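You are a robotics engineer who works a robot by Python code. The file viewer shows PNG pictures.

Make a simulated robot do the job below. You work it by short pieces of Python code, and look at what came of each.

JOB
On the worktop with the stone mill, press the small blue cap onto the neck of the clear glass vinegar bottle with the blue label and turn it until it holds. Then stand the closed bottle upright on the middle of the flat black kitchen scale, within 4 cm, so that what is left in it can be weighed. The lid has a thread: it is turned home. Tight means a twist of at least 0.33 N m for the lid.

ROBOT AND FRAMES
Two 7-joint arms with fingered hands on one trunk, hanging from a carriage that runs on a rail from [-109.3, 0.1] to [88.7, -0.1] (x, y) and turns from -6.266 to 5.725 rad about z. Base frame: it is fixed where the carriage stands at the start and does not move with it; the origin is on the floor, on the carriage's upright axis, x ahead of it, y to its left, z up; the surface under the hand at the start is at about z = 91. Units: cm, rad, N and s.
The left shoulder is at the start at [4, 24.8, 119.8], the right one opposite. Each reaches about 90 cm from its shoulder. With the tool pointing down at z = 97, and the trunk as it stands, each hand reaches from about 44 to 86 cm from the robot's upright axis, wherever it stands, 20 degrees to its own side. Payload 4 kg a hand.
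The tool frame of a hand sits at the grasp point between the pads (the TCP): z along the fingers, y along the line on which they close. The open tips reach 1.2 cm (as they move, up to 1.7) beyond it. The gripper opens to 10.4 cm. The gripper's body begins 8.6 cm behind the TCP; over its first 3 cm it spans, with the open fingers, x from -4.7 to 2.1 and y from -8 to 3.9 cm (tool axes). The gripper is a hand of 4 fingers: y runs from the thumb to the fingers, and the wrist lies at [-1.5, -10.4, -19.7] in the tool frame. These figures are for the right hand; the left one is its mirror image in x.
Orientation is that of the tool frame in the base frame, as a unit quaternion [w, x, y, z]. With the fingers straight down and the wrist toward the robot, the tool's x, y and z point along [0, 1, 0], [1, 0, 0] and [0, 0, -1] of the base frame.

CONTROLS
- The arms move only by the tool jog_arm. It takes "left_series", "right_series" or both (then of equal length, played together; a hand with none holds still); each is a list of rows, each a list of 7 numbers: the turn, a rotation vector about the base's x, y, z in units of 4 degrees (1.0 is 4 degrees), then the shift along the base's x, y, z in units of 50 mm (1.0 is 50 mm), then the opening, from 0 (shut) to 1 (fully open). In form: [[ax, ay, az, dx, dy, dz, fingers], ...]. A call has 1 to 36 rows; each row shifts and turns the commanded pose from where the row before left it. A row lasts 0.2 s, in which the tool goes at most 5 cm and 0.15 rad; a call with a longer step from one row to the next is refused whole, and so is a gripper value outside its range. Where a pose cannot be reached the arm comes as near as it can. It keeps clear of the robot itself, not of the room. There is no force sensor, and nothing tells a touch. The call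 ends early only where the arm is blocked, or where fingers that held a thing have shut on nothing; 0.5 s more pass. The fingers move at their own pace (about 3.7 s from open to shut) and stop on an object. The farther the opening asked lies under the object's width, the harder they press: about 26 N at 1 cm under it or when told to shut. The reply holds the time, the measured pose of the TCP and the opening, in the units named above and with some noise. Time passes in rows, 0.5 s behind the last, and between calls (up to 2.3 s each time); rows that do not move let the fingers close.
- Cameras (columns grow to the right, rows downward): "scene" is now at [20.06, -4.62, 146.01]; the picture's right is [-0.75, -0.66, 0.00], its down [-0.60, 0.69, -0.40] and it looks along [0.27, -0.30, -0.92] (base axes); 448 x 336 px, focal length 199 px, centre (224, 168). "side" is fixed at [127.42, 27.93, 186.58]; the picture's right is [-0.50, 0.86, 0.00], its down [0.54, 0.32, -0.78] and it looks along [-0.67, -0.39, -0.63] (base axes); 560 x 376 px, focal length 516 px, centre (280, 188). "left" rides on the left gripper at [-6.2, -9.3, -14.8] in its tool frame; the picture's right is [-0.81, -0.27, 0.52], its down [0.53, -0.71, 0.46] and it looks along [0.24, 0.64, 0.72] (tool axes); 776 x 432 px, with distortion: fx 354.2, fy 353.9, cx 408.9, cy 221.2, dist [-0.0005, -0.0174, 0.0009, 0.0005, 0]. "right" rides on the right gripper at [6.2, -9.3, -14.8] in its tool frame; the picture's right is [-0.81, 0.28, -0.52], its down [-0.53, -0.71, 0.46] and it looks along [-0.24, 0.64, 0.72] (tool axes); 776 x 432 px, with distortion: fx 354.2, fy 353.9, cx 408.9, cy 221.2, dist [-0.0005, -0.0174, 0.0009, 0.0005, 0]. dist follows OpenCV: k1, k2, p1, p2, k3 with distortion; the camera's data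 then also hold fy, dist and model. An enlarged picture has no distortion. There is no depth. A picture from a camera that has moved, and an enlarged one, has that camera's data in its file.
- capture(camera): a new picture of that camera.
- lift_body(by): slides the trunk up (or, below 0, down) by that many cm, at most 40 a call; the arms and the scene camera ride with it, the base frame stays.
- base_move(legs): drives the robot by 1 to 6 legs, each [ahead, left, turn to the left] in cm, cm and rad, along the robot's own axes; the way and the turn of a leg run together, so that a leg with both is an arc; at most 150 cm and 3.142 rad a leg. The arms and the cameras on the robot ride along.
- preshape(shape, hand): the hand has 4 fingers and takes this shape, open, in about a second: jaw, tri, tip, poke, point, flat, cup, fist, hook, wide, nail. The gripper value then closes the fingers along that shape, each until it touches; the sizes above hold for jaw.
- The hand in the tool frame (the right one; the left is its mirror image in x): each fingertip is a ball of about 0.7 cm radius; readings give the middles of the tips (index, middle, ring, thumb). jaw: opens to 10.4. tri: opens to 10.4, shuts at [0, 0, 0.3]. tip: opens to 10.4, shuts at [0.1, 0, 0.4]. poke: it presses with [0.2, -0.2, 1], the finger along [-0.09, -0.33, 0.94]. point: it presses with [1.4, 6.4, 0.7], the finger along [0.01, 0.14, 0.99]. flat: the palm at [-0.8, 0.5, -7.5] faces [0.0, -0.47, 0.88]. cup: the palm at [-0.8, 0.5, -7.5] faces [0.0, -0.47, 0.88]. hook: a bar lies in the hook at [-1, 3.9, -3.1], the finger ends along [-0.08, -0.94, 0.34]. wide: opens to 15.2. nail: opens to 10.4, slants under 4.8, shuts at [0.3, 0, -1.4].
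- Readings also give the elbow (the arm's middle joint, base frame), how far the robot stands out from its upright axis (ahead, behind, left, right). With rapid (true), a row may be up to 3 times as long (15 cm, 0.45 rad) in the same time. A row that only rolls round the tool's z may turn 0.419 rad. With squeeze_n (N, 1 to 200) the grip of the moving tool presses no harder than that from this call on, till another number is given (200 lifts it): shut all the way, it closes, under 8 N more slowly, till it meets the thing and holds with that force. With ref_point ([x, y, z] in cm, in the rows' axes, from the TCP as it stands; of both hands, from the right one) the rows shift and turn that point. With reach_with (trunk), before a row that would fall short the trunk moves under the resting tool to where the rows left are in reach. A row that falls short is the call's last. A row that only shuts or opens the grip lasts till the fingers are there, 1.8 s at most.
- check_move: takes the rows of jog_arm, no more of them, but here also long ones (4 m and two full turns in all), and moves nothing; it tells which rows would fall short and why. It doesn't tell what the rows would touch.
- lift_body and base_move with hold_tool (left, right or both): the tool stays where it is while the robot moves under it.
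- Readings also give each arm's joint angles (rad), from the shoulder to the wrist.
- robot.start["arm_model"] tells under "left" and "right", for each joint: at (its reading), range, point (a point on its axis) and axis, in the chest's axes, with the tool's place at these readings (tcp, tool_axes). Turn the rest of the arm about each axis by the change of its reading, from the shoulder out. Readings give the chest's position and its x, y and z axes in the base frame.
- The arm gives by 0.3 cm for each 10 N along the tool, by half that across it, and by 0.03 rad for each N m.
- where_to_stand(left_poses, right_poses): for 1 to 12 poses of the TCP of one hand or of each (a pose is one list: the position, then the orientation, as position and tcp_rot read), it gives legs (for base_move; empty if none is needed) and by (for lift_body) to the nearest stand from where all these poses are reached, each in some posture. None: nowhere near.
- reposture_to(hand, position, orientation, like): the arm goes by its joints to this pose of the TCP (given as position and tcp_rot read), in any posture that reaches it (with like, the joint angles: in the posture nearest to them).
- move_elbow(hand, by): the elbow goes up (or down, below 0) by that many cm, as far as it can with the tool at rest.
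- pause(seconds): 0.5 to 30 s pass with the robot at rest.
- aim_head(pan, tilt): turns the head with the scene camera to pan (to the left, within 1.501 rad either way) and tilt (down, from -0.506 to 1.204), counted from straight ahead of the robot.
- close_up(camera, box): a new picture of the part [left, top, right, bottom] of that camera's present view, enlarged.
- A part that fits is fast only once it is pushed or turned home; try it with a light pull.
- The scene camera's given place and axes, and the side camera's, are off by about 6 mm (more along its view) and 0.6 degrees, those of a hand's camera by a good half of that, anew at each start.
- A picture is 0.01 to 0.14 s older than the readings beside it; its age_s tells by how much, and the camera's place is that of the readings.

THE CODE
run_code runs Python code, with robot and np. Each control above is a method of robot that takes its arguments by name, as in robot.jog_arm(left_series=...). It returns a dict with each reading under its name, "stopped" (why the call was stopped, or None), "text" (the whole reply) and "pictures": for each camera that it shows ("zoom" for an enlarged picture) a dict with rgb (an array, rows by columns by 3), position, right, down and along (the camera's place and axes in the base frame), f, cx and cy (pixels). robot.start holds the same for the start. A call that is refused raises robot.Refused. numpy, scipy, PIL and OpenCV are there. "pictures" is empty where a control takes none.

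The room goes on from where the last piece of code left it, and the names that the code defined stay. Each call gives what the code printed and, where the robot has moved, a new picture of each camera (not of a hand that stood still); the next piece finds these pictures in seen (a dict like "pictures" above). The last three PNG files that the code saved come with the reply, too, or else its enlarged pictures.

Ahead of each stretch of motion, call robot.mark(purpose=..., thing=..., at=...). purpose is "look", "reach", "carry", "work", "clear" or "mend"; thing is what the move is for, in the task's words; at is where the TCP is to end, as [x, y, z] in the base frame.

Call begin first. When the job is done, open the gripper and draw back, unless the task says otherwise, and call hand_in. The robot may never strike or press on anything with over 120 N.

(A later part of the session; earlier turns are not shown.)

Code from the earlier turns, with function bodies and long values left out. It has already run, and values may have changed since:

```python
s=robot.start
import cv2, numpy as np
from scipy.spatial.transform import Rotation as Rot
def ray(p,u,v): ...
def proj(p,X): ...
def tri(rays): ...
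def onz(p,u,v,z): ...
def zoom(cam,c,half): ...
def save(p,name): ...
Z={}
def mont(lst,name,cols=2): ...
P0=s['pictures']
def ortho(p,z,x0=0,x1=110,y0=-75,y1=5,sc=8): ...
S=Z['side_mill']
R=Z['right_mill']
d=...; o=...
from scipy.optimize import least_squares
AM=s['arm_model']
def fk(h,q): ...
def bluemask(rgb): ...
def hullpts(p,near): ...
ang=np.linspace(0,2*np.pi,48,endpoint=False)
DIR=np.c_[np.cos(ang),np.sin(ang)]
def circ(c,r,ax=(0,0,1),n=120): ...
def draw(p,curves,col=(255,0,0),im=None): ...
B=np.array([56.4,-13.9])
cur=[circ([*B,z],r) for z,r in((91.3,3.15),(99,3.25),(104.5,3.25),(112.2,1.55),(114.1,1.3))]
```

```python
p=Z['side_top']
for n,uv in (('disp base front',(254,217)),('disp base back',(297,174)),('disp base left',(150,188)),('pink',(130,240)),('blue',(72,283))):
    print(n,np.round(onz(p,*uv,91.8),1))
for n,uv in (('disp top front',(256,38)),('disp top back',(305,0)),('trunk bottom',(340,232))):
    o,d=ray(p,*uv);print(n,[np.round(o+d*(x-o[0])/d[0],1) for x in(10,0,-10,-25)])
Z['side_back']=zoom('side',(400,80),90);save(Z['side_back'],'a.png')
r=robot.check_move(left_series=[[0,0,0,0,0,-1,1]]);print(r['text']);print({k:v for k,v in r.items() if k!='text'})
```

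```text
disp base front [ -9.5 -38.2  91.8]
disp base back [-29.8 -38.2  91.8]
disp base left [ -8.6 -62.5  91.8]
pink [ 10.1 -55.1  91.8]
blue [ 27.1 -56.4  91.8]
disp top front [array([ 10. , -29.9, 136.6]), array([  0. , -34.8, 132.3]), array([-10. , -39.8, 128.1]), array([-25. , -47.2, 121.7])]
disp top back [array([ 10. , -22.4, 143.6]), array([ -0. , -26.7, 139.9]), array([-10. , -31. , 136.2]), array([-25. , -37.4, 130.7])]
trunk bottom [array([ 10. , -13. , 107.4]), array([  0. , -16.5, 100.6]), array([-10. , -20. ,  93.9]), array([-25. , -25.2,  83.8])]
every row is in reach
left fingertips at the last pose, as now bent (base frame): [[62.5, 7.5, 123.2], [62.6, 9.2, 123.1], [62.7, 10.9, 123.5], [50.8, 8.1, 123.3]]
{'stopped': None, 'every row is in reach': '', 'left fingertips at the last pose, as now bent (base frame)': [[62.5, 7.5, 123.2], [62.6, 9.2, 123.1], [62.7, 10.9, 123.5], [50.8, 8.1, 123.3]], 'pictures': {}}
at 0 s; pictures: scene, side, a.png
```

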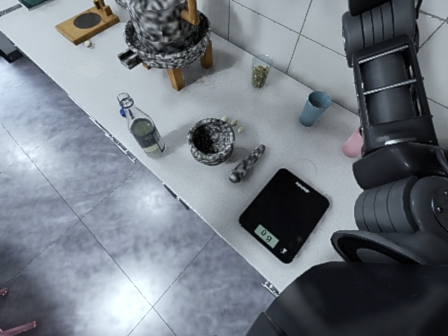

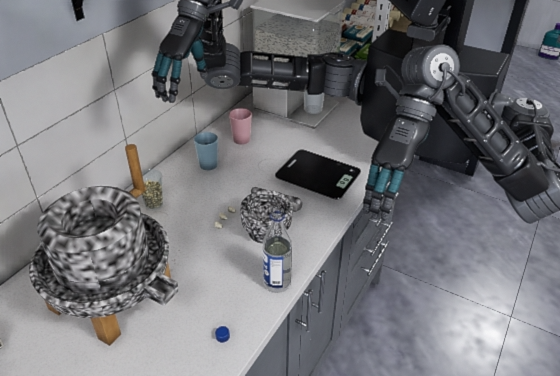

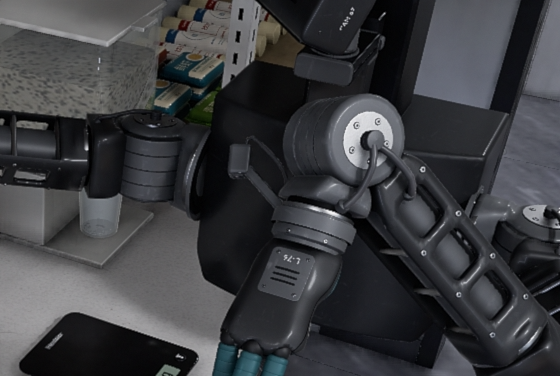

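```python
def Rz(a): return Rot.from_euler('z',a,degrees=True).as_matrix()
R0=np.array([[0,1,0],[1,0,0],[0,0,-1.]]).T
def Rdown(yaw): return Rz(yaw)@R0
def Rside(h,a,pitch):
    a=np.radians(a);p=np.radians(pitch)
    z=np.array([np.cos(a)*np.cos(p),np.sin(a)*np.cos(p),-np.sin(p)])
    y=np.array([np.sin(a),-np.cos(a),0])*(1 if h=='right' else -1)
    return np.c_[np.cross(y,z),y,z]
def quat(Rm): x=Rot.from_matrix(Rm).as_quat();return [x[3],x[0],x[1],x[2]]
def mat(q): return Rot.from_quat([q[1],q[2],q[3],q[0]]).as_matrix()
def fkw(h,q,st):
    p,Rm,pts,axs=fk(h,q);C=Rz(st[1]);o=np.array([st[0],0,st[2]])
    return C@p+o,C@Rm,pts@C.T+o,axs@C.T
def ik(h,q,st,p,Rm,it=15):
    q=np.array(q,float);rg=np.array(AM[h]['range'])
    for _ in range(it):
        p0,R1,pts,axs=fkw(h,q,st)
        e=np.r_[(p-p0)/30,Rot.from_matrix(Rm@R1.T).as_rotvec()]
        if np.linalg.norm(e)<5e-4:break
        J=np.r_[np.cross(axs,p0-pts).T/30,axs.T]
        free=np.ones(7)
        for k in range(3):
            Jf=J*free;dq=Jf.T@np.linalg.solve(Jf@Jf.T+1e-4*np.eye(6),e)
            bad=((q+dq<rg[:,0])&(q<=rg[:,0]+1e-6))|((q+dq>rg[:,1])&(q>=rg[:,1]-1e-6))
            if not bad.any():break
            free[bad]=0
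        dq*=min(1,.3/max(abs(dq).max(),1e-9));q=np.clip(q+dq,rg[:,0],rg[:,1])
    return q,np.linalg.norm(e)
def dbox(P,lo,hi): return np.linalg.norm(np.maximum(0,np.maximum(np.array(lo)-P,P-np.array(hi))),axis=1)
def dcyl(P,c,r,zt): return np.hypot(np.maximum(0,np.linalg.norm(P[:,:2]-c,axis=1)-r),np.maximum(0,P[:,2]-zt))
OBS={'top':lambda P:dbox(P,[-40,-70,0],[200,-8,91.3]),'disp':lambda P:dbox(P,[-31,-70,90],[-8,-37.5,130]),'shelf':lambda P:dbox(P,[38,-70,158],[108,-44,190]),
 'wall':lambda P:P[:,1]+69,'mortar':lambda P:dcyl(P,[42.5,-25],7,100.3),'bottle':lambda P:np.minimum(dcyl(P,B,3.3,106),dcyl(P,B,1.6,114.2)),
 'handle':lambda P:dcyl(P,[65.3,-44.5],1.5,126),'mill':lambda P:np.minimum(dcyl(P,[79.5,-44.3],15,107),dcyl(P,[79.5,-44.3],10,117)),'spout':lambda P:dbox(P,[77.3,-32,102],[82,-25,106]),
 'cups':lambda P:np.minimum(dcyl(P,[10,-55],4,103),dcyl(P,[27,-56],4,103))}
def spheres(h,q,st):
    p,Rm,pts,axs=fkw(h,q,st);m=1 if h=='right' else -1
    P=[pts[1]+(pts[3]-pts[1])*t for t in np.linspace(0,1,6)]+[pts[3]+(pts[5]-pts[3])*t for t in np.linspace(.15,1,7)]
    r=[7,6,6,6,6,7]+[6,5.5,5.5,5.5,5.5,5.5,7]
    for c,rr in(((-1.5,-7,-15),4.5),((-1.3,-3,-10),4),((6.2,-9.3,-14.8),2.8),((-2.8,6,0),1),((.6,6,.3),1),((0,-6,.2),1),((-3,6,-4),1.3),((1,6,-4),1.3),((0,-5,-5),1.5)):
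        P.append(p+Rm@np.array([c[0]*m,c[1],c[2]]));r.append(rr)
    return np.array(P),np.array(r)
def clear(h,q,st,skip=()):
    P,r=spheres(h,q,st);return {k:(f(P)-r).min() for k,f in OBS.items() if k not in skip}
def simseg(h,q,st0,st1,p1,R1,n=25,rv=None,skip=(),lab=''):
    p0,Ra,_,_=fkw(h,q,st0);st0=np.array(st0,float);st1=np.array(st1,float)
    if p1 is None:p1,R1=p0,Ra
    if rv is None: rv=Rot.from_matrix(R1@Ra.T).as_rotvec()
    worst=0;cl={};jm=0
    for t in np.linspace(0,1,n+1)[1:]:
        st=st0+(st1-st0)*t;qo=q
        q,e=ik(h,q,st,p0+(np.array(p1)-p0)*t,Rot.from_rotvec(np.array(rv)*t).as_matrix()@Ra);worst=max(worst,e);jm=max(jm,abs(q-qo).max())
        for k,v in clear(h,q,st,skip).items(): cl[k]=min(cl.get(k,99),v)
    print(' ',h,lab,'err %.3f jump %.2f'%(worst,jm),'q',np.round(q,2),'elb',np.round(fkw(h,q,st1)[2][3]),{k:round(float(v),1) for k,v in cl.items() if v<6})
    return q
B=np.array([56.4,-14.0]);CAP=np.array([75.47,-16.28])
ST0=(0,0,119.8)
for st in [(10,-45,148),(14,-30,145),(18,-15,142),(18,-55,148)]:
    print(st)
    q=simseg('left',s['left_joint angles'],ST0,st,None,None,lab='hold')
    q=simseg('left',q,st,st,[*CAP,102],Rdown(-80),lab='pre');q=simseg('left',q,st,st,[*CAP,91.6],Rdown(-80),n=5,skip=('top',),lab='cap')
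    q=simseg('left',q,st,st,[72,-14,119],Rdown(-60),n=10,skip=('top',),lab='up')
    q=simseg('left',q,st,st,[*B,116],Rdown(40),skip=('bottle',),lab='over')
    for k in range(3): q=simseg('left',q,st,st,[*B,113.5],None,n=12,rv=[0,0,-np.radians(95)],skip=('bottle',),lab='turn')
    q=simseg('right',s['right_joint angles'],ST0,st,None,None,lab='hold')
    Rg=Rside('right',0,20)
    q=simseg('right',q,st,st,np.array([*B,101.5])-8*Rg[:,2],Rg,lab='pre');q=simseg('right',q,st,st,[*B,101.5],Rg,n=5,skip=('bottle',),lab='grasp')
    q=simseg('right',q,st,st,[15,-24,108],Rside('right',-30,20),skip=('bottle','mortar'),lab='scale')
```

```text
(10, -45, 148)
  left hold err 0.277 jump 0.40 q [-0.33  1.07  0.58  2.51  0.89 -2.01  1.21] elb [ 49.  37. 134.] {}
  left pre err 0.000 jump 0.12 q [ 0.39  0.79 -0.49  1.4   1.17 -0.9  -0.53] elb [ 54.  22. 127.] {'mill': 6.0, 'spout': 1.9}
  left cap err 0.000 jump 0.08 q [ 0.4   0.62 -0.53  1.07  1.23 -0.75 -0.79] elb [ 52.  18. 124.] {'mill': 6.0, 'spout': 1.9}
  left up err 0.000 jump 0.16 q [ 0.32  1.02 -0.31  1.95  0.95 -1.17  0.24] elb [ 55.  28. 132.] {'spout': 2.5}
  left over err 0.000 jump 0.32 q [ 1.37  0.77 -1.7   2.06  1.09 -2.01  2.77] elb [ 62.  12. 143.] {}
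  left turn err 0.000 jump 0.15 q [ 1.56  1.25 -2.07  2.33  0.54 -0.94  1.31] elb [ 61.  27. 146.] {}
  left turn err 0.000 jump 0.33 q [ 1.66  1.09 -2.08  1.84  2.21 -0.94 -1.45] elb [ 62.  22. 148.] {}
  left turn err 0.000 jump 0.12 q [ 1.65  0.65 -2.07  1.64  1.96 -1.66 -2.59] elb [ 62.   8. 149.] {}
  right hold err 0.000 jump 0.03 q [ 1.26  0.38 -1.02  1.65 -2.06  1.39 -2.83] elb [ 10. -48. 140.] {'shelf': -1.5}
  right pre err 0.161 jump 0.89 q [ 1.26 -0.4  -2.48  1.57 -2.86  1.73  0.68] elb [ 25. -29. 137.] {'disp': 3.1, 'shelf': 0.3, 'mortar': 1.2, 'bottle': 4.3}
  right grasp err 0.180 jump 0.05 q [ 1.23 -0.4  -2.42  1.34 -2.86  1.5   0.55] elb [ 24. -29. 136.] {'mortar': 0.8}
  right scale err 0.300 jump 0.17 q [ 1.47 -0.4  -2.57  2.29 -1.99  2.01  1.66] elb [ 26. -31. 142.] {}
(14, -30, 145)
  left hold err 0.200 jump 0.15 q [ 0.91  1.2  -0.68  2.51  1.06 -2.01  1.53] elb [ 55.  39. 138.] {}
  left pre err 0.000 jump 0.13 q [ 0.84  0.65 -1.07  1.34  1.26 -0.84 -0.4 ] elb [ 57.  24. 128.] {'mill': 6.0, 'spout': 1.9}
  left cap err 0.000 jump 0.08 q [ 0.75  0.5  -1.09  1.04  1.34 -0.68 -0.64] elb [ 55.  20. 124.] {'mill': 6.0, 'spout': 1.9}
  left up err 0.000 jump 0.17 q [ 0.95  0.85 -0.98  1.86  1.   -1.16  0.35] elb [ 59.  29. 133.] {'spout': 2.5}
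  left over err 0.000 jump 0.21 q [ 1.49  0.39 -1.74  1.92  1.19 -2.01  2.74] elb [ 61.  12. 142.] {}
  left turn err 0.000 jump 0.14 q [ 1.72  0.82 -2.1   2.26  0.69 -0.94  1.37] elb [ 62.  26. 147.] {}
  left turn err 0.000 jump 0.49 q [ 1.65  0.71 -1.98  1.74  2.25 -0.98 -1.4 ] elb [ 62.  23. 146.] {}
  left turn err 0.000 jump 0.12 q [ 1.63  0.28 -1.97  1.49  2.01 -1.75 -2.61] elb [ 61.   9. 146.] {}
  right hold err 0.000 jump 0.03 q [ 1.16  0.84 -0.84  2.04 -1.97  1.49 -2.66] elb [ 13. -54. 138.] {'shelf': -1.5}
  right pre err 0.283 jump 0.90 q [ 1.3  -0.3  -2.52  1.77 -2.74  2.    0.9 ] elb [ 36. -28. 134.] {'shelf': 0.3, 'mortar': 0.4, 'bottle': 4.4}
  right grasp err 0.000 jump 0.06 q [ 1.27 -0.35 -2.53  1.49 -2.75  1.79  0.81] elb [ 35. -26. 134.] {'mortar': -0.1}
  right scale err 0.292 jump 0.10 q [ 1.34 -0.4  -2.57  2.38 -1.65  2.01  2.08] elb [ 36. -25. 136.] {}
(18, -15, 142)
  left hold err 0.097 jump 0.06 q [ 1.35  0.91 -1.08  2.51  1.13 -2.01  1.63] elb [ 56.  41. 139.] {}
  left pre err 0.000 jump 0.14 q [ 1.11  0.37 -1.42  1.24  1.39 -0.8  -0.37] elb [ 58.  24. 128.] {'mill': 6.0, 'spout': 1.9}
  left cap err 0.000 jump 0.07 q [ 0.97  0.24 -1.42  0.95  1.46 -0.66 -0.61] elb [ 55.  21. 124.] {'mill': 6.0, 'spout': 1.9}
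  left up err 0.000 jump 0.17 q [ 1.32  0.56 -1.36  1.74  1.13 -1.08  0.41] elb [ 59.  30. 135.] {'spout': 2.5}
  left over err 0.000 jump 0.13 q [ 1.56  0.05 -1.72  1.79  1.24 -2.01  2.66] elb [ 59.  13. 141.] {}
  left turn err 0.000 jump 0.15 q [ 1.74  0.48 -1.98  2.17  0.84 -0.93  1.31] elb [ 60.  27. 146.] {}
  left turn err 0.000 jump 0.37 q [ 1.57  0.38 -1.8   1.62  2.2  -1.12 -1.34] elb [ 61.  24. 141.] {}
  left turn err 0.000 jump 0.12 q [ 1.59 -0.05 -1.84  1.33  1.96 -1.89 -2.64] elb [ 58.  10. 142.] {}
  right hold err 0.000 jump 0.04 q [ 1.04  1.46 -0.62  2.34 -1.68  1.38 -2.54] elb [ 13. -58. 141.] {'shelf': -1.5, 'wall': 4.4}
  right pre err 0.269 jump 0.69 q [ 1.53 -0.4  -2.57  2.04 -2.17  2.01  1.37] elb [ 47. -19. 138.] {'shelf': -1.8, 'wall': 4.5, 'mortar': 1.4, 'bottle': 3.8, 'handle': 5.9}
  right grasp err 0.045 jump 0.18 q [ 1.39 -0.23 -2.56  1.81 -2.49  1.99  1.11] elb [ 47. -24. 134.] {'mortar': 0.6}
  right scale err 0.246 jump 0.08 q [ 1.05 -0.4  -2.57  2.35 -1.37  2.01  2.51] elb [ 42. -18. 125.] {}
(18, -55, 148)
  left hold err 0.566 jump 0.50 q [-0.9   1.06  1.25  2.51  1.25 -2.01  1.3 ] elb [ 59.  36. 139.] {}
  left pre err 0.002 jump 1.15 q [-1.15  2.21  0.13  1.82 -0.87 -0.22  2.69] elb [ 73.  10. 153.] {'mill': 6.0, 'spout': 1.9}
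  left cap err 0.401 jump 0.32 q [-1.15  2.24  0.03  1.72 -1.17 -0.26  3.  ] elb [ 73.  10. 153.] {'spout': 2.3}
  left up err 0.000 jump 0.16 q [-0.45  2.57 -0.31  2.32 -0.23 -0.33  2.64] elb [ 64.  10. 171.] {'spout': 4.5}
  left over err 0.144 jump 0.19 q [-1.15  2.46  0.78  2.23  1.54 -1.58  3.  ] elb [ 70.   1. 157.] {}
  left turn err 0.072 jump 0.16 q [-1.15  2.1   0.51  2.51  0.44 -1.12  1.74] elb [ 73.  12. 153.] {}
  left turn err 0.004 jump 0.16 q [-0.73  2.56 -0.03  2.27  0.44  0.31  0.57] elb [ 67.   5. 166.] {}
  left turn err 0.000 jump 0.18 q [-1.02  2.57  0.47  2.03 -0.84  1.11  0.5 ] elb [ 69.  -0. 160.] {}
  right hold err 0.000 jump 0.03 q [ 1.24  0.36 -1.04  1.78 -2.01  1.4  -2.86] elb [ 10. -47. 139.] {'shelf': -1.5}
  right pre err 0.943 jump 1.24 q [ 1.33 -0.4  -2.57  1.82 -2.86  1.76  0.78] elb [ 28. -32. 139.] {'disp': -5.5, 'shelf': 0.3, 'mortar': 0.5, 'bottle': 5.0}
  right grasp err 0.340 jump 0.05 q [ 1.33 -0.4  -2.57  1.63 -2.86  1.52  0.72] elb [ 28. -32. 139.] {'mortar': -1.0}
  right scale err 0.533 jump 0.05 q [ 1.29  0.21 -2.57  2.36 -2.86  2.01  1.  ] elb [ 13. -45. 137.] {}
at 0 s; pictures: none, as the robot has not moved
```

```python
for st in [(20,0,145),(18,20,145),(22,30,148),(25,45,148)]:
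    print(st)
    Rg=Rside('left',-90,15)
    q=simseg('left',s['left_joint angles'],ST0,st,None,None,lab='hold')
    q=simseg('left',q,st,st,np.array([*B,101.5])-8*Rg[:,2],Rg,lab='pre');q=simseg('left',q,st,st,[*B,101.5],Rg,n=5,skip=('bottle',),lab='grasp')
    q=simseg('left',q,st,(st[0]-35,st[1],st[2]),[15,-24,104],Rg,skip=('bottle','mortar'),lab='scale')
    q=simseg('right',s['right_joint angles'],ST0,st,None,None,lab='hold')
    q=simseg('right',q,st,st,[*CAP,112],Rdown(-90),lab='pre');q=simseg('right',q,st,st,[*CAP,91.6],Rdown(-90),n=10,skip=('top',),lab='cap')
    q=simseg('right',q,st,st,[72,-14,119],Rdown(-70),n=10,skip=('top',),lab='up')
    q=simseg('right',q,st,st,[*B,116],Rdown(30),skip=('bottle',),lab='over')
    for k in range(3): q=simseg('right',q,st,st,[*B,113.5],None,n=12,rv=[0,0,-np.radians(95)],skip=('bottle',),lab='turn')
```

```text
(20, 0, 145)
  left hold err 0.000 jump 0.05 q [ 1.15  0.64 -1.1   2.5   0.83 -2.    1.48] elb [ 50.  42. 135.] {}
  left pre err 0.028 jump 0.15 q [-0.08  0.53 -0.84  1.87  0.73 -0.06  0.96] elb [ 24.  39. 116.] {'bottle': 5.1}
  left grasp err 0.000 jump 0.05 q [-0.08  0.28 -0.86  1.69  0.64 -0.08  0.89] elb [ 23.  31. 113.] {'mortar': 5.5}
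  left scale err 0.000 jump 0.01 q [-0.31 -0.04 -0.82  1.67  0.39 -0.16  0.75] elb [-19.  21. 114.] {}
  right hold err 0.056 jump 0.28 q [ 1.71  2.05 -1.3   2.51 -1.56  1.29 -2.65] elb [ 12. -55. 144.] {'shelf': -2.9, 'wall': 4.7}
  right pre err 0.046 jump 0.18 q [ 1.64  0.32 -2.04  1.43 -1.73  1.72 -0.46] elb [ 56. -32. 146.] {'shelf': -1.6, 'wall': 4.6, 'handle': 4.2, 'spout': 5.4}
  right cap err 0.000 jump 0.08 q [ 1.25  0.1  -2.15  0.93 -1.87  1.44 -0.51] elb [ 54. -25. 133.] {'bottle': 4.4, 'mill': 5.9, 'spout': 1.5}
  right up err 0.000 jump 0.14 q [ 1.82  0.41 -2.02  1.76 -1.78  1.72 -0.61] elb [ 54. -35. 151.] {'shelf': 4.1, 'spout': 2.3}
  right over err 0.020 jump 0.10 q [ 2.04  1.01 -2.41  2.51 -2.48  0.83 -1.81] elb [ 42. -51. 151.] {'shelf': -2.2}
  right turn err 0.023 jump 0.16 q [ 1.6   0.52 -1.97  2.24 -1.96  1.88 -0.26] elb [ 54. -39. 145.] {'shelf': 0.3}
  right turn err 0.000 jump 0.10 q [ 1.38  0.61 -1.67  1.84 -1.28  1.82  0.92] elb [ 52. -41. 139.] {}
  right turn err 0.000 jump 0.14 q [ 1.29  1.09 -1.6   2.12 -1.31  0.99  2.16] elb [ 41. -52. 140.] {}
(18, 20, 145)
  left hold err 0.000 jump 0.04 q [ 1.15  0.28 -1.15  2.19  0.72 -1.86  1.18] elb [ 39.  41. 133.] {}
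  left pre err 0.000 jump 0.11 q [ 0.48  0.39 -1.41  1.61  0.71  0.02  1.26] elb [ 24.  39. 118.] {'bottle': 5.1}
  left grasp err 0.000 jump 0.04 q [ 0.37  0.17 -1.36  1.43  0.64 -0.01  1.19] elb [ 24.  31. 115.] {'mortar': 5.5}
  left scale err 0.000 jump 0.02 q [ 0.02 -0.03 -1.2   1.47  0.38 -0.16  1.03] elb [-19.  22. 113.] {}
  right hold err 0.100 jump 0.25 q [ 2.07  2.57 -1.32  2.51 -1.51  1.62 -2.9 ] elb [ 16. -49. 133.] {'shelf': -4.0, 'wall': 5.7}
  right pre err 0.138 jump 0.15 q [ 1.71  0.83 -2.1   1.73 -1.76  1.74 -0.32] elb [ 60. -35. 147.] {'shelf': -3.3, 'handle': 2.7, 'spout': 5.4}
  right cap err 0.000 jump 0.06 q [ 1.31  0.58 -2.17  1.3  -1.86  1.41 -0.3 ] elb [ 61. -28. 136.] {'mill': 5.9, 'spout': 1.5}
  right up err 0.000 jump 0.11 q [ 1.89  0.9  -2.11  2.02 -1.82  1.8  -0.49] elb [ 59. -37. 150.] {'shelf': 3.4, 'spout': 2.3}
  right over err 0.197 jump 0.12 q [ 1.8   1.64 -2.21  2.51 -2.34  0.9  -2.23] elb [ 42. -52. 143.] {'shelf': 1.3}
  right turn err 0.103 jump 0.21 q [ 2.    0.84 -2.43  2.51 -1.92  1.6  -0.03] elb [ 59. -36. 152.] {'shelf': 1.5}
  right turn err 0.000 jump 0.09 q [ 1.86  0.99 -2.23  2.14 -1.18  1.48  0.98] elb [ 57. -39. 149.] {'shelf': 3.2}
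  right turn err 0.000 jump 0.14 q [ 1.93  1.54 -2.3   2.3  -1.31  0.94  2.2 ] elb [ 45. -51. 144.] {'shelf': 3.0}
(22, 30, 148)
  left hold err 0.000 jump 0.04 q [ 1.12  0.18 -1.28  2.21  0.67 -1.79  1.17] elb [ 37.  41. 135.] {}
  left pre err 0.000 jump 0.12 q [ 0.61  0.29 -1.68  1.51  0.82  0.14  1.22] elb [ 25.  38. 122.] {'bottle': 5.1}
  left grasp err 0.000 jump 0.04 q [ 0.47  0.1  -1.63  1.33  0.78  0.12  1.13] elb [ 26.  31. 119.] {'mortar': 5.5}
  left scale err 0.000 jump 0.02 q [ 0.07 -0.02 -1.4   1.39  0.58 -0.07  0.89] elb [-18.  22. 116.] {}
  right hold err 0.309 jump 0.24 q [ 2.28  2.57 -1.19  2.51 -1.53  2.01 -2.83] elb [ 30. -47. 132.] {'shelf': -4.7, 'wall': 5.9}
  right pre err 0.196 jump 0.26 q [-0.93  2.56  0.17  2.   -1.4   1.15 -0.12] elb [ 67. -23. 162.] {'shelf': -5.0, 'spout': 5.4}
  right cap err 0.377 jump 0.07 q [-1.15  2.57  0.06  1.92 -1.57  0.78 -0.01] elb [ 69. -22. 156.] {'mill': 2.7, 'spout': 0.2}
  right up err 0.000 jump 0.05 q [-0.67  2.57  0.18  2.28 -1.54  1.2  -0.22] elb [ 63. -25. 168.] {'mill': 3.3, 'spout': 0.6}
  right over err 0.338 jump 0.65 q [ 1.1   1.93 -1.97  2.51 -2.86  0.49 -1.92] elb [ 46. -51. 151.] {'shelf': -5.2}
  right turn err 0.232 jump 0.44 q [ 1.84  0.67 -2.57  2.51 -1.99  1.59  0.39] elb [ 70. -23. 152.] {'shelf': 3.1}
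  right turn err 0.000 jump 0.09 q [ 1.86  1.19 -2.39  2.28 -1.25  1.43  1.09] elb [ 65. -38. 150.] {'shelf': 3.3}
  right turn err 0.000 jump 0.10 q [ 1.84  2.02 -2.35  2.43 -1.42  1.    2.07] elb [ 43. -51. 143.] {'shelf': 2.6}
(25, 45, 148)
  left hold err 0.000 jump 0.03 q [ 1.15  0.01 -1.35  2.15  0.7  -1.71  1.09] elb [ 33.  40. 135.] {}
  left pre err 0.000 jump 0.23 q [ 0.96  0.01 -2.19  1.45  1.32  0.4   1.07] elb [ 30.  37. 128.] {'bottle': 5.1}
  left grasp err 0.000 jump 0.04 q [ 0.79 -0.14 -2.16  1.29  1.36  0.35  0.94] elb [ 30.  31. 124.] {'mortar': 5.5}
  left scale err 0.000 jump 0.05 q [ 0.5  -0.13 -2.04  1.4   1.91  0.26  0.09] elb [-10.  25. 119.] {}
  right hold err 0.705 jump 0.21 q [ 2.02  2.57 -0.91  2.51 -1.41  2.01 -2.61] elb [ 42. -46. 139.] {'shelf': -2.1}
  right pre err 0.232 jump 0.22 q [-0.66  2.39 -0.25  2.27 -1.54  1.03  0.08] elb [ 73. -19. 164.] {'shelf': -7.0, 'spout': 5.4}
  right cap err 0.306 jump 0.24 q [-1.15  2.57 -0.19  2.05 -1.55  0.59  0.21] elb [ 76.  -9. 156.] {'mill': 5.2, 'spout': 0.8}
  right up err 0.035 jump 0.08 q [-0.44  2.57 -0.25  2.51 -1.59  1.03 -0.06] elb [ 68. -18. 171.] {'mill': 5.6, 'spout': 1.1}
  right over err 0.659 jump 0.32 q [-1.13  2.57 -0.08  2.51 -2.86  1.11 -0.47] elb [ 76.  -9. 157.] {}
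  right turn err 0.193 jump 0.13 q [-0.89  2.57  0.    2.51 -1.48  0.85  0.08] elb [ 74. -11. 163.] {}
  right turn err 0.057 jump 0.23 q [ 0.14  2.13 -1.13  2.51 -0.94  0.68  0.39] elb [ 65. -36. 163.] {'shelf': 1.2}
  right turn err 0.241 jump 0.14 q [ 1.12  2.48 -2.43  2.51 -0.47  0.17  0.52] elb [ 44. -46. 156.] {'shelf': -7.0}
at 0 s; pictures: none, as the robot has not moved
```

```python
def trial(st,yawc=-80,y0=20):
    print(st,yawc)
    s1=(st[0],st[1],119.8)
    Rg=Rside('left',-85,15)
    q=simseg('left',s['left_joint angles'],s1,st,None,None,lab='hold')
    q=simseg('left',q,st,st,np.array([*B,101.5])-8*Rg[:,2],Rg,lab='pre');q=simseg('left',q,st,st,[*B,101.5],Rg,n=5,skip=('bottle',),lab='grasp')
    q=simseg('left',q,st,(st[0]-25,st[1],st[2]),[15,-24,104],Rside('left',-75,15),skip=('bottle','mortar'),lab='scale')
    q=simseg('right',s['right_joint angles'],s1,st,None,None,lab='hold')
    q=simseg('right',q,st,st,[*CAP,112],Rdown(yawc),lab='pre');q=simseg('right',q,st,st,[*CAP,91.6],Rdown(yawc),n=10,skip=('top',),lab='cap')
    q=simseg('right',q,st,st,[72,-14,119],Rdown(-70),n=10,skip=('top',),lab='up')
    q=simseg('right',q,st,st,[*B,116],Rdown(y0),skip=('bottle',),lab='over')
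    for k in range(3): q=simseg('right',q,st,st,[*B,113.5],None,n=12,rv=[0,0,-np.radians(110)],skip=('bottle',),lab='turn')
for st in [(12,0,137),(8,12,137),(10,10,140),(6,20,138)]: trial(st)
```

```text
(12, 0, 137) -80
  left hold err 0.000 jump 0.02 q [ 1.27  0.46 -0.92  1.82  0.79 -1.83  0.97] elb [ 45.  37. 130.] {}
  left pre err 0.000 jump 0.08 q [ 0.05  0.49 -0.78  1.97  0.24 -0.28  1.55] elb [ 20.  38. 107.] {'bottle': 5.1}
  left grasp err 0.000 jump 0.05 q [ 0.07  0.24 -0.82  1.79  0.13 -0.29  1.51] elb [ 20.  30. 105.] {'mortar': 5.1}
  left scale err 0.000 jump 0.04 q [-0.7  -0.26 -0.82  1.88 -0.57 -0.15  1.33] elb [-27.  14. 112.] {}
  right hold err 0.000 jump 0.02 q [ 1.2   1.28 -0.67  1.93 -1.83  1.57 -2.62] elb [ 27. -55. 135.] {'shelf': -1.5}
  right pre err 0.000 jump 0.08 q [ 1.36  0.29 -1.38  1.19 -2.34  2.01 -1.  ] elb [ 47. -31. 131.] {'shelf': 0.2, 'mill': 4.9, 'spout': 5.4}
  right cap err 0.000 jump 0.07 q [ 1.11  0.13 -1.5   0.81 -2.46  1.63 -0.96] elb [ 45. -26. 123.] {'bottle': -2.1, 'spout': 1.7}
  right up err 0.000 jump 0.13 q [ 1.58  0.38 -1.54  1.44 -2.09  2.01 -0.98] elb [ 47. -34. 137.] {'bottle': -0.7, 'spout': 2.3}
  right over err 0.000 jump 0.07 q [ 1.57  1.07 -1.61  2.36 -2.15  1.18 -2.09] elb [ 34. -52. 137.] {}
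  right turn err 0.000 jump 0.19 q [ 1.7   0.48 -1.8   1.89 -1.63  2.01 -0.18] elb [ 46. -37. 140.] {}
  right turn err 0.000 jump 0.12 q [ 1.62  0.66 -1.73  1.6  -0.92  1.63  1.26] elb [ 43. -42. 138.] {}
  right turn err 0.000 jump 1.50 q [ 0.33  0.41 -0.24  2.24 -2.31  1.74  2.98] elb [ 29. -37. 110.] {}
(8, 12, 137) -80
  left hold err 0.000 jump 0.02 q [ 1.27  0.46 -0.92  1.82  0.79 -1.83  0.97] elb [ 33.  43. 130.] {}
  left pre err 0.000 jump 0.10 q [ 0.35  0.33 -0.99  1.71  0.67 -0.27  1.21] elb [ 17.  36. 108.] {'bottle': 5.1}
  left grasp err 0.000 jump 0.05 q [ 0.32  0.1  -0.99  1.51  0.54 -0.26  1.19] elb [ 18.  28. 107.] {'mortar': 5.1}
  left scale err 0.000 jump 0.04 q [-0.51 -0.25 -0.9   1.76 -0.21 -0.26  1.07] elb [-29.  12. 109.] {}
  right hold err 0.000 jump 0.02 q [ 1.2   1.28 -0.67  1.93 -1.83  1.57 -2.62] elb [ 34. -51. 135.] {}
  right pre err 0.000 jump 0.09 q [ 1.35  0.56 -1.37  1.28 -2.29  2.01 -0.97] elb [ 48. -32. 131.] {'spout': 5.4}
  right cap err 0.000 jump 0.06 q [ 1.1   0.4  -1.47  0.93 -2.4   1.64 -0.91] elb [ 46. -27. 123.] {'bottle': -1.5, 'spout': 1.7}
  right up err 0.000 jump 0.11 q [ 1.6   0.64 -1.56  1.51 -2.07  2.01 -0.96] elb [ 48. -34. 138.] {'bottle': -0.1, 'spout': 2.3}
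  right over err 0.000 jump 0.07 q [ 1.59  1.34 -1.64  2.4  -2.15  1.17 -2.1 ] elb [ 34. -52. 137.] {}
  right turn err 0.000 jump 0.20 q [ 1.72  0.73 -1.85  1.96 -1.63  2.01 -0.17] elb [ 46. -37. 140.] {}
  right turn err 0.000 jump 0.13 q [ 1.66  0.92 -1.78  1.65 -0.91  1.62  1.25] elb [ 44. -42. 138.] {}
  right turn err 0.000 jump 1.80 q [ 0.19  0.53  0.02  2.28 -2.25  1.71  3.  ] elb [ 29. -38. 110.] {}
(10, 10, 140) -80
  left hold err 0.000 jump 0.02 q [ 1.22  0.48 -0.94  1.85  0.75 -1.79  0.99] elb [ 36.  43. 131.] {}
  left pre err 0.000 jump 0.09 q [ 0.29  0.38 -1.    1.71  0.55 -0.19  1.3 ] elb [ 18.  36. 111.] {'bottle': 5.1}
  left grasp err 0.000 jump 0.05 q [ 0.26  0.14 -1.    1.52  0.44 -0.18  1.26] elb [ 19.  29. 109.] {'mortar': 5.1}
  left scale err 0.000 jump 0.04 q [-0.56 -0.23 -0.86  1.72 -0.2  -0.15  1.04] elb [-28.  13. 113.] {}
  right hold err 0.000 jump 0.02 q [ 1.13  1.33 -0.69  1.97 -1.84  1.48 -2.6 ] elb [ 33. -53. 138.] {'shelf': 4.8}
  right pre err 0.000 jump 0.09 q [ 1.27  0.53 -1.33  1.31 -2.35  2.01 -0.94] elb [ 49. -33. 132.] {'shelf': 5.9, 'spout': 5.4}
  right cap err 0.000 jump 0.07 q [ 1.04  0.34 -1.44  0.9  -2.47  1.62 -0.9 ] elb [ 47. -27. 124.] {'bottle': -1.2, 'spout': 1.7}
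  right up err 0.000 jump 0.12 q [ 1.52  0.62 -1.54  1.56 -2.11  2.01 -0.92] elb [ 49. -35. 139.] {'bottle': 0.2, 'spout': 2.3}
  right over err 0.000 jump 0.07 q [ 1.51  1.31 -1.66  2.43 -2.26  1.14 -2.04] elb [ 35. -52. 139.] {}
  right turn err 0.000 jump 0.20 q [ 1.62  0.7  -1.81  1.98 -1.7   2.01 -0.13] elb [ 48. -37. 141.] {}
  right turn err 0.000 jump 0.13 q [ 1.52  0.9  -1.68  1.69 -1.    1.61  1.28] elb [ 44. -43. 138.] {}
  right turn err 0.000 jump 1.60 q [ 0.11  0.55 -0.04  2.3  -2.28  1.62  2.99] elb [ 27. -39. 113.] {}
(6, 20, 138) -80
  left hold err 0.000 jump 0.02 q [ 1.26  0.46 -0.92  1.83  0.77 -1.82  0.98] elb [ 25.  46. 130.] {}
  left pre err 0.000 jump 0.13 q [ 0.53  0.21 -1.16  1.49  1.03 -0.2   0.94] elb [ 16.  34. 111.] {'bottle': 5.1}
  left grasp err 0.000 jump 0.05 q [ 0.49 -0.02 -1.16  1.29  0.91 -0.17  0.92] elb [ 18.  27. 110.] {'mortar': 5.1}
  left scale err 0.000 jump 0.06 q [-0.43 -0.28 -0.94  1.65  0.04 -0.27  0.86] elb [-30.  10. 109.] {}
  right hold err 0.000 jump 0.02 q [ 1.18  1.3  -0.67  1.94 -1.83  1.54 -2.61] elb [ 39. -47. 136.] {}
  right pre err 0.000 jump 0.08 q [ 1.29  0.76 -1.31  1.36 -2.29  2.01 -0.95] elb [ 48. -32. 132.] {'spout': 5.4}
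  right cap err 0.000 jump 0.06 q [ 1.05  0.58 -1.41  1.01 -2.39  1.63 -0.88] elb [ 47. -28. 124.] {'bottle': -1.0, 'spout': 1.7}
  right up err 0.000 jump 0.12 q [ 1.58  0.84 -1.56  1.59 -2.07  2.01 -0.94] elb [ 48. -35. 138.] {'bottle': 0.3, 'spout': 2.3}
  right over err 0.000 jump 0.07 q [ 1.56  1.55 -1.64  2.44 -2.17  1.14 -2.12] elb [ 33. -51. 138.] {}
  right turn err 0.000 jump 0.20 q [ 1.72  0.92 -1.87  2.02 -1.66  2.01 -0.15] elb [ 47. -37. 140.] {}
  right turn err 0.000 jump 0.13 q [ 1.66  1.12 -1.8   1.71 -0.94  1.61  1.25] elb [ 44. -42. 139.] {}
  right turn err 0.159 jump 0.74 q [ 2.48  1.82 -2.57  2.24 -1.66  0.92  3.  ] elb [ 27. -53. 131.] {}
at 0 s; pictures: none, as the robot has not moved
```

```python
def nullwalk(h,q,st,p,Rm,zt):
    # move elbow toward height zt with the tool fixed
    q=np.array(q,float)
    for _ in range(200):
        p0,R1,pts,axs=fkw(h,q,st)
        if abs(pts[3][2]-zt)<.2:break
        J=np.r_[np.cross(axs,p0-pts).T/30,axs.T];n=np.linalg.svd(J)[2][-1]
        dz=(fkw(h,q+1e-3*n,st)[2][3][2]-pts[3][2])
        qn,e=ik(h,q+.02*n*np.sign(dz*(zt-pts[3][2])),st,p,Rm)
        if e>2e-3 or abs(fkw(h,qn,st)[2][3][2]-zt)>abs(pts[3][2]-zt)-1e-3:break
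        q=qn
    return q
for st in [(12,10,138),(18,10,138),(12,10,143),(18,10,143),(24,0,143),(24,-15,140),(22,10,150),(26,10,156)]:
  for yaw in(-80,-105,-130):
    p=np.array([*CAP,91.6]);Rm=Rdown(yaw)
    q,e=ik('right',[1.04,.34,-1.44,.9,-2.47,1.62,-.9],st,p,Rm,it=60);out=[]
    for zt in(124,128,132,136,140):
        q=nullwalk('right',q,st,p,Rm,zt);c=clear('right',q,st)
        out.append('z%d b%.0f h%.0f j6 %.1f'%(round(fkw('right',q,st)[2][3][2]),c['bottle'],c['handle'],q[5]))
    print(st,yaw,round(e,3),' | '.join(out))
```

```text
(12, 10, 138) -80 0.0 z124 b-0 h14 j6 1.7 | z128 b1 h13 j6 1.6 | z132 b3 h14 j6 1.4 | z136 b4 h19 j6 1.2 | z136 b4 h19 j6 1.2
(12, 10, 138) -105 0.0 z124 b0 h17 j6 1.8 | z128 b2 h17 j6 1.6 | z132 b4 h19 j6 1.4 | z133 b5 h21 j6 1.4 | z133 b5 h21 j6 1.4
(12, 10, 138) -130 0.036 z125 b1 h21 j6 1.8 | z125 b1 h21 j6 1.8 | z125 b1 h21 j6 1.8 | z125 b1 h21 j6 1.8 | z125 b1 h21 j6 1.8
(18, 10, 138) -80 0.0 z124 b2 h7 j6 1.8 | z128 b3 h7 j6 1.6 | z132 b5 h8 j6 1.5 | z136 b6 h12 j6 1.3 | z138 b6 h16 j6 1.2
(18, 10, 138) -105 0.0 z124 b4 h9 j6 1.8 | z128 b5 h9 j6 1.7 | z132 b7 h11 j6 1.5 | z136 b8 h16 j6 1.4 | z137 b8 h17 j6 1.3
(18, 10, 138) -130 0.0 z124 b5 h11 j6 1.9 | z128 b7 h11 j6 1.7 | z132 b8 h13 j6 1.6 | z135 b9 h17 j6 1.4 | z135 b9 h17 j6 1.4
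(12, 10, 143) -80 0.0 z124 b-1 h17 j6 1.6 | z128 b1 h16 j6 1.5 | z132 b2 h16 j6 1.4 | z136 b4 h20 j6 1.2 | z137 b4 h20 j6 1.2
(12, 10, 143) -105 0.0 z125 b-0 h21 j6 1.7 | z128 b2 h21 j6 1.6 | z131 b4 h21 j6 1.4 | z131 b4 h21 j6 1.4 | z131 b4 h21 j6 1.4
(12, 10, 143) -130 0.1 z128 b2 h20 j6 1.8 | z128 b2 h20 j6 1.8 | z128 b2 h20 j6 1.8 | z128 b2 h20 j6 1.8 | z128 b2 h20 j6 1.8
(18, 10, 143) -80 0.0 z124 b1 h10 j6 1.7 | z128 b3 h9 j6 1.6 | z132 b4 h10 j6 1.5 | z136 b6 h13 j6 1.3 | z139 b6 h18 j6 1.2
(18, 10, 143) -105 0.0 z124 b2 h12 j6 1.8 | z128 b4 h11 j6 1.7 | z132 b6 h12 j6 1.5 | z136 b8 h16 j6 1.4 | z137 b8 h19 j6 1.3
(18, 10, 143) -130 0.0 z124 b3 h15 j6 1.9 | z128 b5 h14 j6 1.7 | z132 b7 h16 j6 1.6 | z134 b8 h19 j6 1.4 | z134 b8 h19 j6 1.4
(24, 0, 143) -80 0.0 z124 b2 h8 j6 1.8 | z128 b3 h7 j6 1.7 | z132 b5 h8 j6 1.5 | z136 b6 h12 j6 1.4 | z140 b7 h17 j6 1.2
(24, 0, 143) -105 0.0 z124 b3 h10 j6 1.8 | z128 b5 h9 j6 1.7 | z132 b7 h10 j6 1.6 | z136 b8 h15 j6 1.4 | z138 b9 h17 j6 1.3
(24, 0, 143) -130 0.0 z124 b4 h12 j6 1.9 | z128 b7 h11 j6 1.7 | z132 b8 h13 j6 1.6 | z136 b9 h18 j6 1.4 | z136 b9 h18 j6 1.4
(24, -15, 140) -80 0.0 z124 b-0 h13 j6 1.7 | z128 b2 h12 j6 1.6 | z132 b3 h13 j6 1.4 | z136 b4 h17 j6 1.2 | z137 b5 h19 j6 1.2
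(24, -15, 140) -105 0.0 z124 b0 h17 j6 1.8 | z128 b3 h16 j6 1.6 | z132 b5 h18 j6 1.5 | z133 b5 h19 j6 1.4 | z133 b5 h19 j6 1.4
(24, -15, 140) -130 0.022 z127 b3 h16 j6 1.7 | z127 b3 h16 j6 1.7 | z127 b3 h16 j6 1.7 | z127 b3 h16 j6 1.7 | z127 b3 h16 j6 1.7
(22, 10, 150) -80 0.0 z125 b0 h13 j6 1.7 | z128 b2 h10 j6 1.6 | z132 b4 h9 j6 1.5 | z136 b6 h12 j6 1.4 | z140 b7 h17 j6 1.2
(22, 10, 150) -105 0.0 z124 b1 h16 j6 1.8 | z128 b4 h12 j6 1.7 | z132 b6 h12 j6 1.6 | z136 b8 h15 j6 1.4 | z139 b10 h20 j6 1.2
(22, 10, 150) -130 0.0 z126 b3 h18 j6 1.8 | z128 b5 h16 j6 1.8 | z132 b8 h15 j6 1.6 | z136 b9 h18 j6 1.4 | z137 b9 h20 j6 1.3
(26, 10, 156) -80 0.0 z129 b2 h12 j6 1.6 | z129 b2 h12 j6 1.6 | z132 b4 h10 j6 1.5 | z136 b6 h12 j6 1.4 | z140 b7 h16 j6 1.2
(26, 10, 156) -105 0.0 z129 b3 h16 j6 1.7 | z129 b3 h16 j6 1.7 | z132 b6 h13 j6 1.6 | z136 b8 h14 j6 1.4 | z140 b10 h19 j6 1.2
(26, 10, 156) -130 0.0 z131 b6 h19 j6 1.7 | z131 b6 h19 j6 1.7 | z132 b7 h17 j6 1.6 | z136 b9 h18 j6 1.4 | z138 b9 h21 j6 1.3
at 0 s; pictures: none, as the robot has not moved
```

```python
robot.mark(purpose='look',thing='wall above the worktop with the stone mill',at=s['right_position'])
r=robot.aim_head(pan=-1.45,tilt=0.15);print(r['text'])
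```

```text
time: 1.7
left_position: [56.8, 8.13, 128.63]
left_tcp_rot: [0.0, 0.707, 0.708, -0.001]
left_grip_width: 10.37
left_shape: jaw
left_fingertips: [[-0.59, 5.84, 0.29], [1.11, 5.96, 0.43], [2.74, 6.04, 0.0], [-0.01, -6.0, 0.14]]
left_joint angles: [1.623, 0.304, -0.812, 1.524, 0.913, -2.011, 0.845]
left_elbow: [35.55, 32.29, 123.77]
right_position: [51.52, -38.94, 134.18]
right_tcp_rot: [0.0, 0.707, 0.707, 0.0]
right_grip_width: 10.38
right_shape: jaw
right_fingertips: [[0.61, 5.81, 0.31], [-1.09, 5.94, 0.44], [-2.79, 5.99, 0.04], [0.0, -5.88, 0.15]]
right_joint angles: [1.691, 0.953, -0.691, 1.545, -1.906, 1.981, -2.752]
right_elbow: [24.02, -50.11, 124.59]
trunk travel left (down, up): [-32.0, 44.3]
robot x, y, heading: [0.25, 0.02, 0.003]
stands out: [64.3, 9.4, 40.4, 58.0]
chest position: [0.03, 0.03, 119.78]
chest axes: [[1.0, 0.0, 0.0], [0.0, 1.0, 0.0], [0.0, 0.0, 1.0]]
head pan, tilt: [-1.449, 0.15]
at 2 s; pictures: scene, side
```

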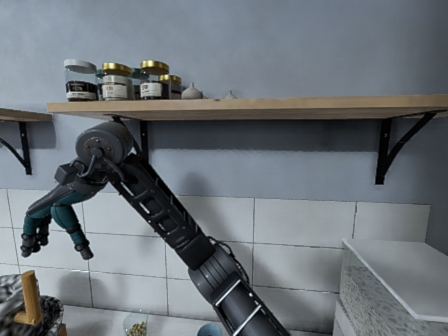

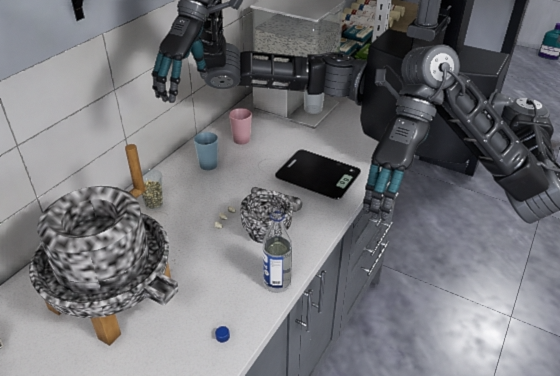

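```python
p=seen['scene'];print(p['position'])
def ony(p,u,v,y): o,d=ray(p,u,v);return o+d*(y-o[1])/d[1]
b=ony(p,250,119,-69);print('shelf back underside',b,'front',onz(p,250,109,b[2]),onz(p,50,112,b[2]),'brackets',ony(p,380,183,-69),ony(p,144,150,-69))
print('disp top',ony(p,343,238,-61),onz(p,440,322,128.5))
OBS['shelf']=lambda P:dbox(P,[-40,-70,b[2]],[160,-45,190])
def trial(st,yawc=-105,y0=-10):
    print(st,yawc)
    s1=(st[0],st[1],119.8)
    Rg=Rside('left',-90,15)
    q=simseg('left',s['left_joint angles'],s1,st,None,None,lab='hold')
    q=simseg('left',q,st,st,np.array([*B,101.5])-8*Rg[:,2],Rg,lab='pre');q=simseg('left',q,st,st,[*B,101.5],Rg,n=5,skip=('bottle',),lab='grasp')
    q=simseg('left',q,st,(st[0]-28,st[1],st[2]),[15,-24,104],Rside('left',-90,15),skip=('bottle','mortar'),lab='scale')
    q=simseg('right',s['right_joint angles'],s1,st,None,None,lab='hold')
    q=simseg('right',q,st,st,[*CAP,108],Rdown(yawc),lab='pre');q=simseg('right',q,st,st,[*CAP,91.6],Rdown(yawc),n=10,skip=('top',),lab='cap')
    q=simseg('right',q,st,st,[73,-14,119],Rdown(-90),n=10,skip=('top',),lab='up')
    q=simseg('right',q,st,st,[*B,116],Rdown(y0),skip=('bottle',),lab='over')
    for k in range(3): q=simseg('right',q,st,st,[*B,113.5],None,n=12,rv=[0,0,-np.radians(97)],skip=('bottle',),lab='turn')
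for st in [(10,20,138),(12,20,138),(10,28,138),(12,20,141)]: trial(st)
```

```text
[ 17.19  -9.78 154.81]
shelf back underside [ 16.87745664 -69.         160.19005419] front [ 17.02002201 -48.7676779  160.19005419] [ 58.74665493 -48.09199669 160.19005419] brackets [-19.55368468 -69.         142.32188939] [ 49.8342418  -69.         151.02971109]
disp top [ -7.4164273  -61.         129.31841348] [-10.75635228 -38.42060754 128.5       ]
(10, 20, 138) -105
  left hold err 0.000 jump 0.02 q [ 1.26  0.46 -0.92  1.83  0.77 -1.82  0.98] elb [ 29.  46. 130.] {}
  left pre err 0.000 jump 0.20 q [ 0.5   0.26 -1.16  1.57  1.28 -0.25  0.68] elb [ 19.  36. 110.] {'bottle': 5.1}
  left grasp err 0.000 jump 0.05 q [ 0.44  0.05 -1.17  1.4   1.1  -0.22  0.72] elb [ 20.  29. 109.] {'mortar': 5.5}
  left scale err 0.000 jump 0.05 q [-0.1  -0.11 -1.06  1.66  0.42 -0.4   0.83] elb [-22.  18. 106.] {}
  right hold err 0.000 jump 0.02 q [ 1.18  1.3  -0.67  1.94 -1.83  1.54 -2.61] elb [ 43. -47. 136.] {}
  right pre err 0.000 jump 0.13 q [ 1.4   0.73 -1.59  1.29 -1.91  2.01 -0.43] elb [ 53. -31. 134.] {'spout': 3.3}
  right cap err 0.000 jump 0.05 q [ 1.17  0.55 -1.66  0.96 -1.99  1.71 -0.46] elb [ 52. -26. 126.] {'bottle': 2.6, 'spout': 2.3}
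  right up err 0.000 jump 0.11 q [ 1.8   0.78 -1.87  1.55 -1.72  2.01 -0.54] elb [ 53. -33. 143.] {'bottle': 4.3, 'spout': 2.8}
  right over err 0.049 jump 0.10 q [ 2.09  1.32 -2.19  2.51 -2.2   1.51 -1.39] elb [ 42. -47. 142.] {}
  right turn err 0.000 jump 0.16 q [ 1.86  0.92 -2.02  2.05 -1.4   1.91  0.17] elb [ 51. -37. 143.] {}
  right turn err 0.000 jump 0.10 q [ 1.83  1.21 -2.    1.9  -0.92  1.47  1.34] elb [ 45. -45. 140.] {}
  right turn err 0.081 jump 0.61 q [ 2.5   1.89 -2.57  2.37 -1.73  1.04  3.  ] elb [ 30. -52. 130.] {}
(12, 20, 138) -105
  left hold err 0.000 jump 0.02 q [ 1.26  0.46 -0.92  1.83  0.77 -1.82  0.98] elb [ 31.  46. 130.] {}
  left pre err 0.000 jump 0.16 q [ 0.47  0.3  -1.17  1.64  1.15 -0.24  0.79] elb [ 20.  36. 110.] {'bottle': 5.1}
  left grasp err 0.000 jump 0.05 q [ 0.39  0.08 -1.16  1.47  0.97 -0.24  0.81] elb [ 20.  29. 108.] {'mortar': 5.5}
  left scale err 0.000 jump 0.04 q [-0.15 -0.08 -1.08  1.71  0.37 -0.4   0.86] elb [-22.  19. 106.] {}
  right hold err 0.000 jump 0.02 q [ 1.18  1.3  -0.67  1.94 -1.83  1.54 -2.61] elb [ 45. -47. 136.] {}
  right pre err 0.000 jump 0.14 q [ 1.42  0.78 -1.62  1.39 -1.87  2.01 -0.36] elb [ 55. -33. 134.] {'spout': 3.3}
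  right cap err 0.000 jump 0.05 q [ 1.19  0.61 -1.7   1.09 -1.96  1.71 -0.39] elb [ 54. -28. 127.] {'bottle': 3.9, 'spout': 2.3}
  right up err 0.000 jump 0.11 q [ 1.83  0.81 -1.9   1.64 -1.68  2.01 -0.48] elb [ 54. -34. 143.] {'bottle': 5.4, 'spout': 2.8}
  right over err 0.101 jump 0.11 q [ 2.27  1.23 -2.37  2.51 -2.13  1.47 -1.32] elb [ 45. -46. 145.] {}
  right turn err 0.000 jump 0.16 q [ 2.01  0.89 -2.19  2.12 -1.32  1.79  0.18] elb [ 52. -37. 146.] {}
  right turn err 0.000 jump 0.11 q [ 2.04  1.22 -2.23  2.   -0.9   1.38  1.35] elb [ 46. -46. 142.] {}
  right turn err 0.096 jump 0.34 q [ 2.53  2.03 -2.57  2.46 -1.81  1.16  3.  ] elb [ 30. -52. 126.] {}
(10, 28, 138) -105
  left hold err 0.000 jump 0.02 q [ 1.26  0.46 -0.92  1.83  0.77 -1.82  0.98] elb [ 22.  48. 130.] {}
  left pre err 0.000 jump 0.21 q [ 0.49  0.1  -1.14  1.45  1.43 -0.37  0.42] elb [ 16.  32. 110.] {'bottle': 5.1}
  left grasp err 0.000 jump 0.04 q [ 0.46 -0.08 -1.21  1.28  1.36 -0.29  0.42] elb [ 18.  26. 110.] {'mortar': 5.5}
  left scale err 0.000 jump 0.05 q [-0.05 -0.14 -1.16  1.6   0.54 -0.42  0.76] elb [-23.  17. 106.] {}
  right hold err 0.000 jump 0.02 q [ 1.18  1.3  -0.67  1.94 -1.83  1.54 -2.61] elb [ 49. -42. 136.] {}
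  right pre err 0.000 jump 0.14 q [ 1.39  0.98 -1.58  1.46 -1.87  2.   -0.36] elb [ 55. -33. 134.] {'spout': 3.3}
  right cap err 0.000 jump 0.04 q [ 1.15  0.8  -1.66  1.17 -1.94  1.7  -0.37] elb [ 55. -28. 128.] {'bottle': 4.4, 'spout': 2.3}
  right up err 0.000 jump 0.14 q [ 1.91  1.   -1.99  1.7  -1.69  2.01 -0.47] elb [ 54. -34. 143.] {'bottle': 5.7, 'spout': 2.8}
  right over err 0.143 jump 0.07 q [ 2.18  1.52 -2.25  2.51 -2.19  1.59 -1.48] elb [ 44. -47. 139.] {}
  right turn err 0.000 jump 0.17 q [ 2.    1.16 -2.16  2.18 -1.4   1.88  0.19] elb [ 52. -39. 143.] {}
  right turn err 0.000 jump 0.11 q [ 2.02  1.49 -2.15  2.06 -1.02  1.47  1.41] elb [ 45. -46. 139.] {}
  right turn err 0.008 jump 0.74 q [ 2.71  2.37 -2.57  2.5  -2.    1.53  3.  ] elb [ 30. -44. 117.] {}
(12, 20, 141) -105
  left hold err 0.000 jump 0.02 q [ 1.2   0.48 -0.95  1.86  0.74 -1.77  0.99] elb [ 30.  47. 132.] {}
  left pre err 0.000 jump 0.30 q [ 0.62  0.32 -1.39  1.55  1.4  -0.05  0.68] elb [ 22.  38. 115.] {'bottle': 5.1}
  left grasp err 0.000 jump 0.07 q [ 0.47  0.09 -1.29  1.38  1.19 -0.11  0.69] elb [ 22.  30. 112.] {'mortar': 5.5}
  left scale err 0.000 jump 0.05 q [-0.15 -0.08 -1.06  1.62  0.5  -0.33  0.72] elb [-22.  19. 109.] {}
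  right hold err 0.000 jump 0.03 q [ 1.11  1.35 -0.69  1.98 -1.84  1.45 -2.59] elb [ 44. -48. 139.] {}
  right pre err 0.000 jump 0.13 q [ 1.3   0.76 -1.51  1.36 -1.97  2.01 -0.38] elb [ 54. -32. 134.] {'spout': 3.3}
  right cap err 0.000 jump 0.06 q [ 1.09  0.56 -1.59  0.99 -2.06  1.7  -0.43] elb [ 53. -27. 127.] {'bottle': 3.5, 'spout': 2.3}
  right up err 0.000 jump 0.12 q [ 1.72  0.82 -1.82  1.63 -1.76  2.01 -0.46] elb [ 54. -34. 144.] {'bottle': 5.1, 'spout': 2.8}
  right over err 0.089 jump 0.11 q [ 2.12  1.24 -2.34  2.51 -2.27  1.46 -1.28] elb [ 46. -46. 146.] {}
  right turn err 0.000 jump 0.16 q [ 1.85  0.91 -2.1   2.1  -1.42  1.81  0.21] elb [ 53. -37. 146.] {}
  right turn err 0.000 jump 0.10 q [ 1.83  1.24 -2.07  1.98 -0.97  1.37  1.35] elb [ 47. -45. 143.] {}
  right turn err 0.091 jump 0.49 q [ 2.4   1.97 -2.57  2.43 -1.84  1.02  3.  ] elb [ 30. -53. 131.] {}
at 2 s; pictures: none, as the robot has not moved
```

```python
OBS['shelf']=lambda P:dbox(P,[-40,-70,160],[160,-47,190])
def show(r):
    print('t',r.get('time'),'stopped',r['stopped'])
    for k in('left_position','left_tcp_rot','left_grip_width','left_fingertips','left_joint angles','left_elbow','right_position','right_tcp_rot','right_grip_width','right_fingertips','right_joint angles','right_elbow','robot x, y, heading','chest position'):
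        if k in r: print(' ',k,r[k])
def stand(r): 
    ax=r['chest axes'][0];return (r['chest position'][0],np.degrees(np.arctan2(ax[1],ax[0])),r['chest position'][2])
robot.mark(purpose='reach',thing='small blue cap',at=[75.5,-16.3,91.7])
r=robot.base_move(legs=[[9.9,-1.75,0.35]]);show(r)
```

```text
t 3.5 stopped None
  left_position [60.75, 26.87, 128.56]
  left_tcp_rot [-0.001, 0.575, 0.818, 0.0]
  left_grip_width 10.37
  left_fingertips [[-0.59, 5.84, 0.29], [1.11, 5.96, 0.43], [2.74, 6.04, 0.0], [-0.01, -6.0, 0.14]]
  left_joint angles [1.623, 0.304, -0.81, 1.524, 0.913, -2.011, 0.845]
  left_elbow [32.82, 42.52, 123.5]
  right_position [71.78, -19.13, 134.11]
  right_tcp_rot [0.0, 0.575, 0.818, 0.0]
  right_grip_width 10.38
  right_fingertips [[0.61, 5.81, 0.31], [-1.09, 5.94, 0.44], [-2.79, 5.99, 0.04], [0.0, -5.88, 0.15]]
  right_joint angles [1.691, 0.951, -0.691, 1.545, -1.906, 1.981, -2.752]
  right_elbow [49.61, -39.03, 124.5]
  robot x, y, heading [10.1, 0.02, 0.342]
  chest position [10.12, 0.04, 119.8]
at 3 s; pictures: scene, right, left, side
```

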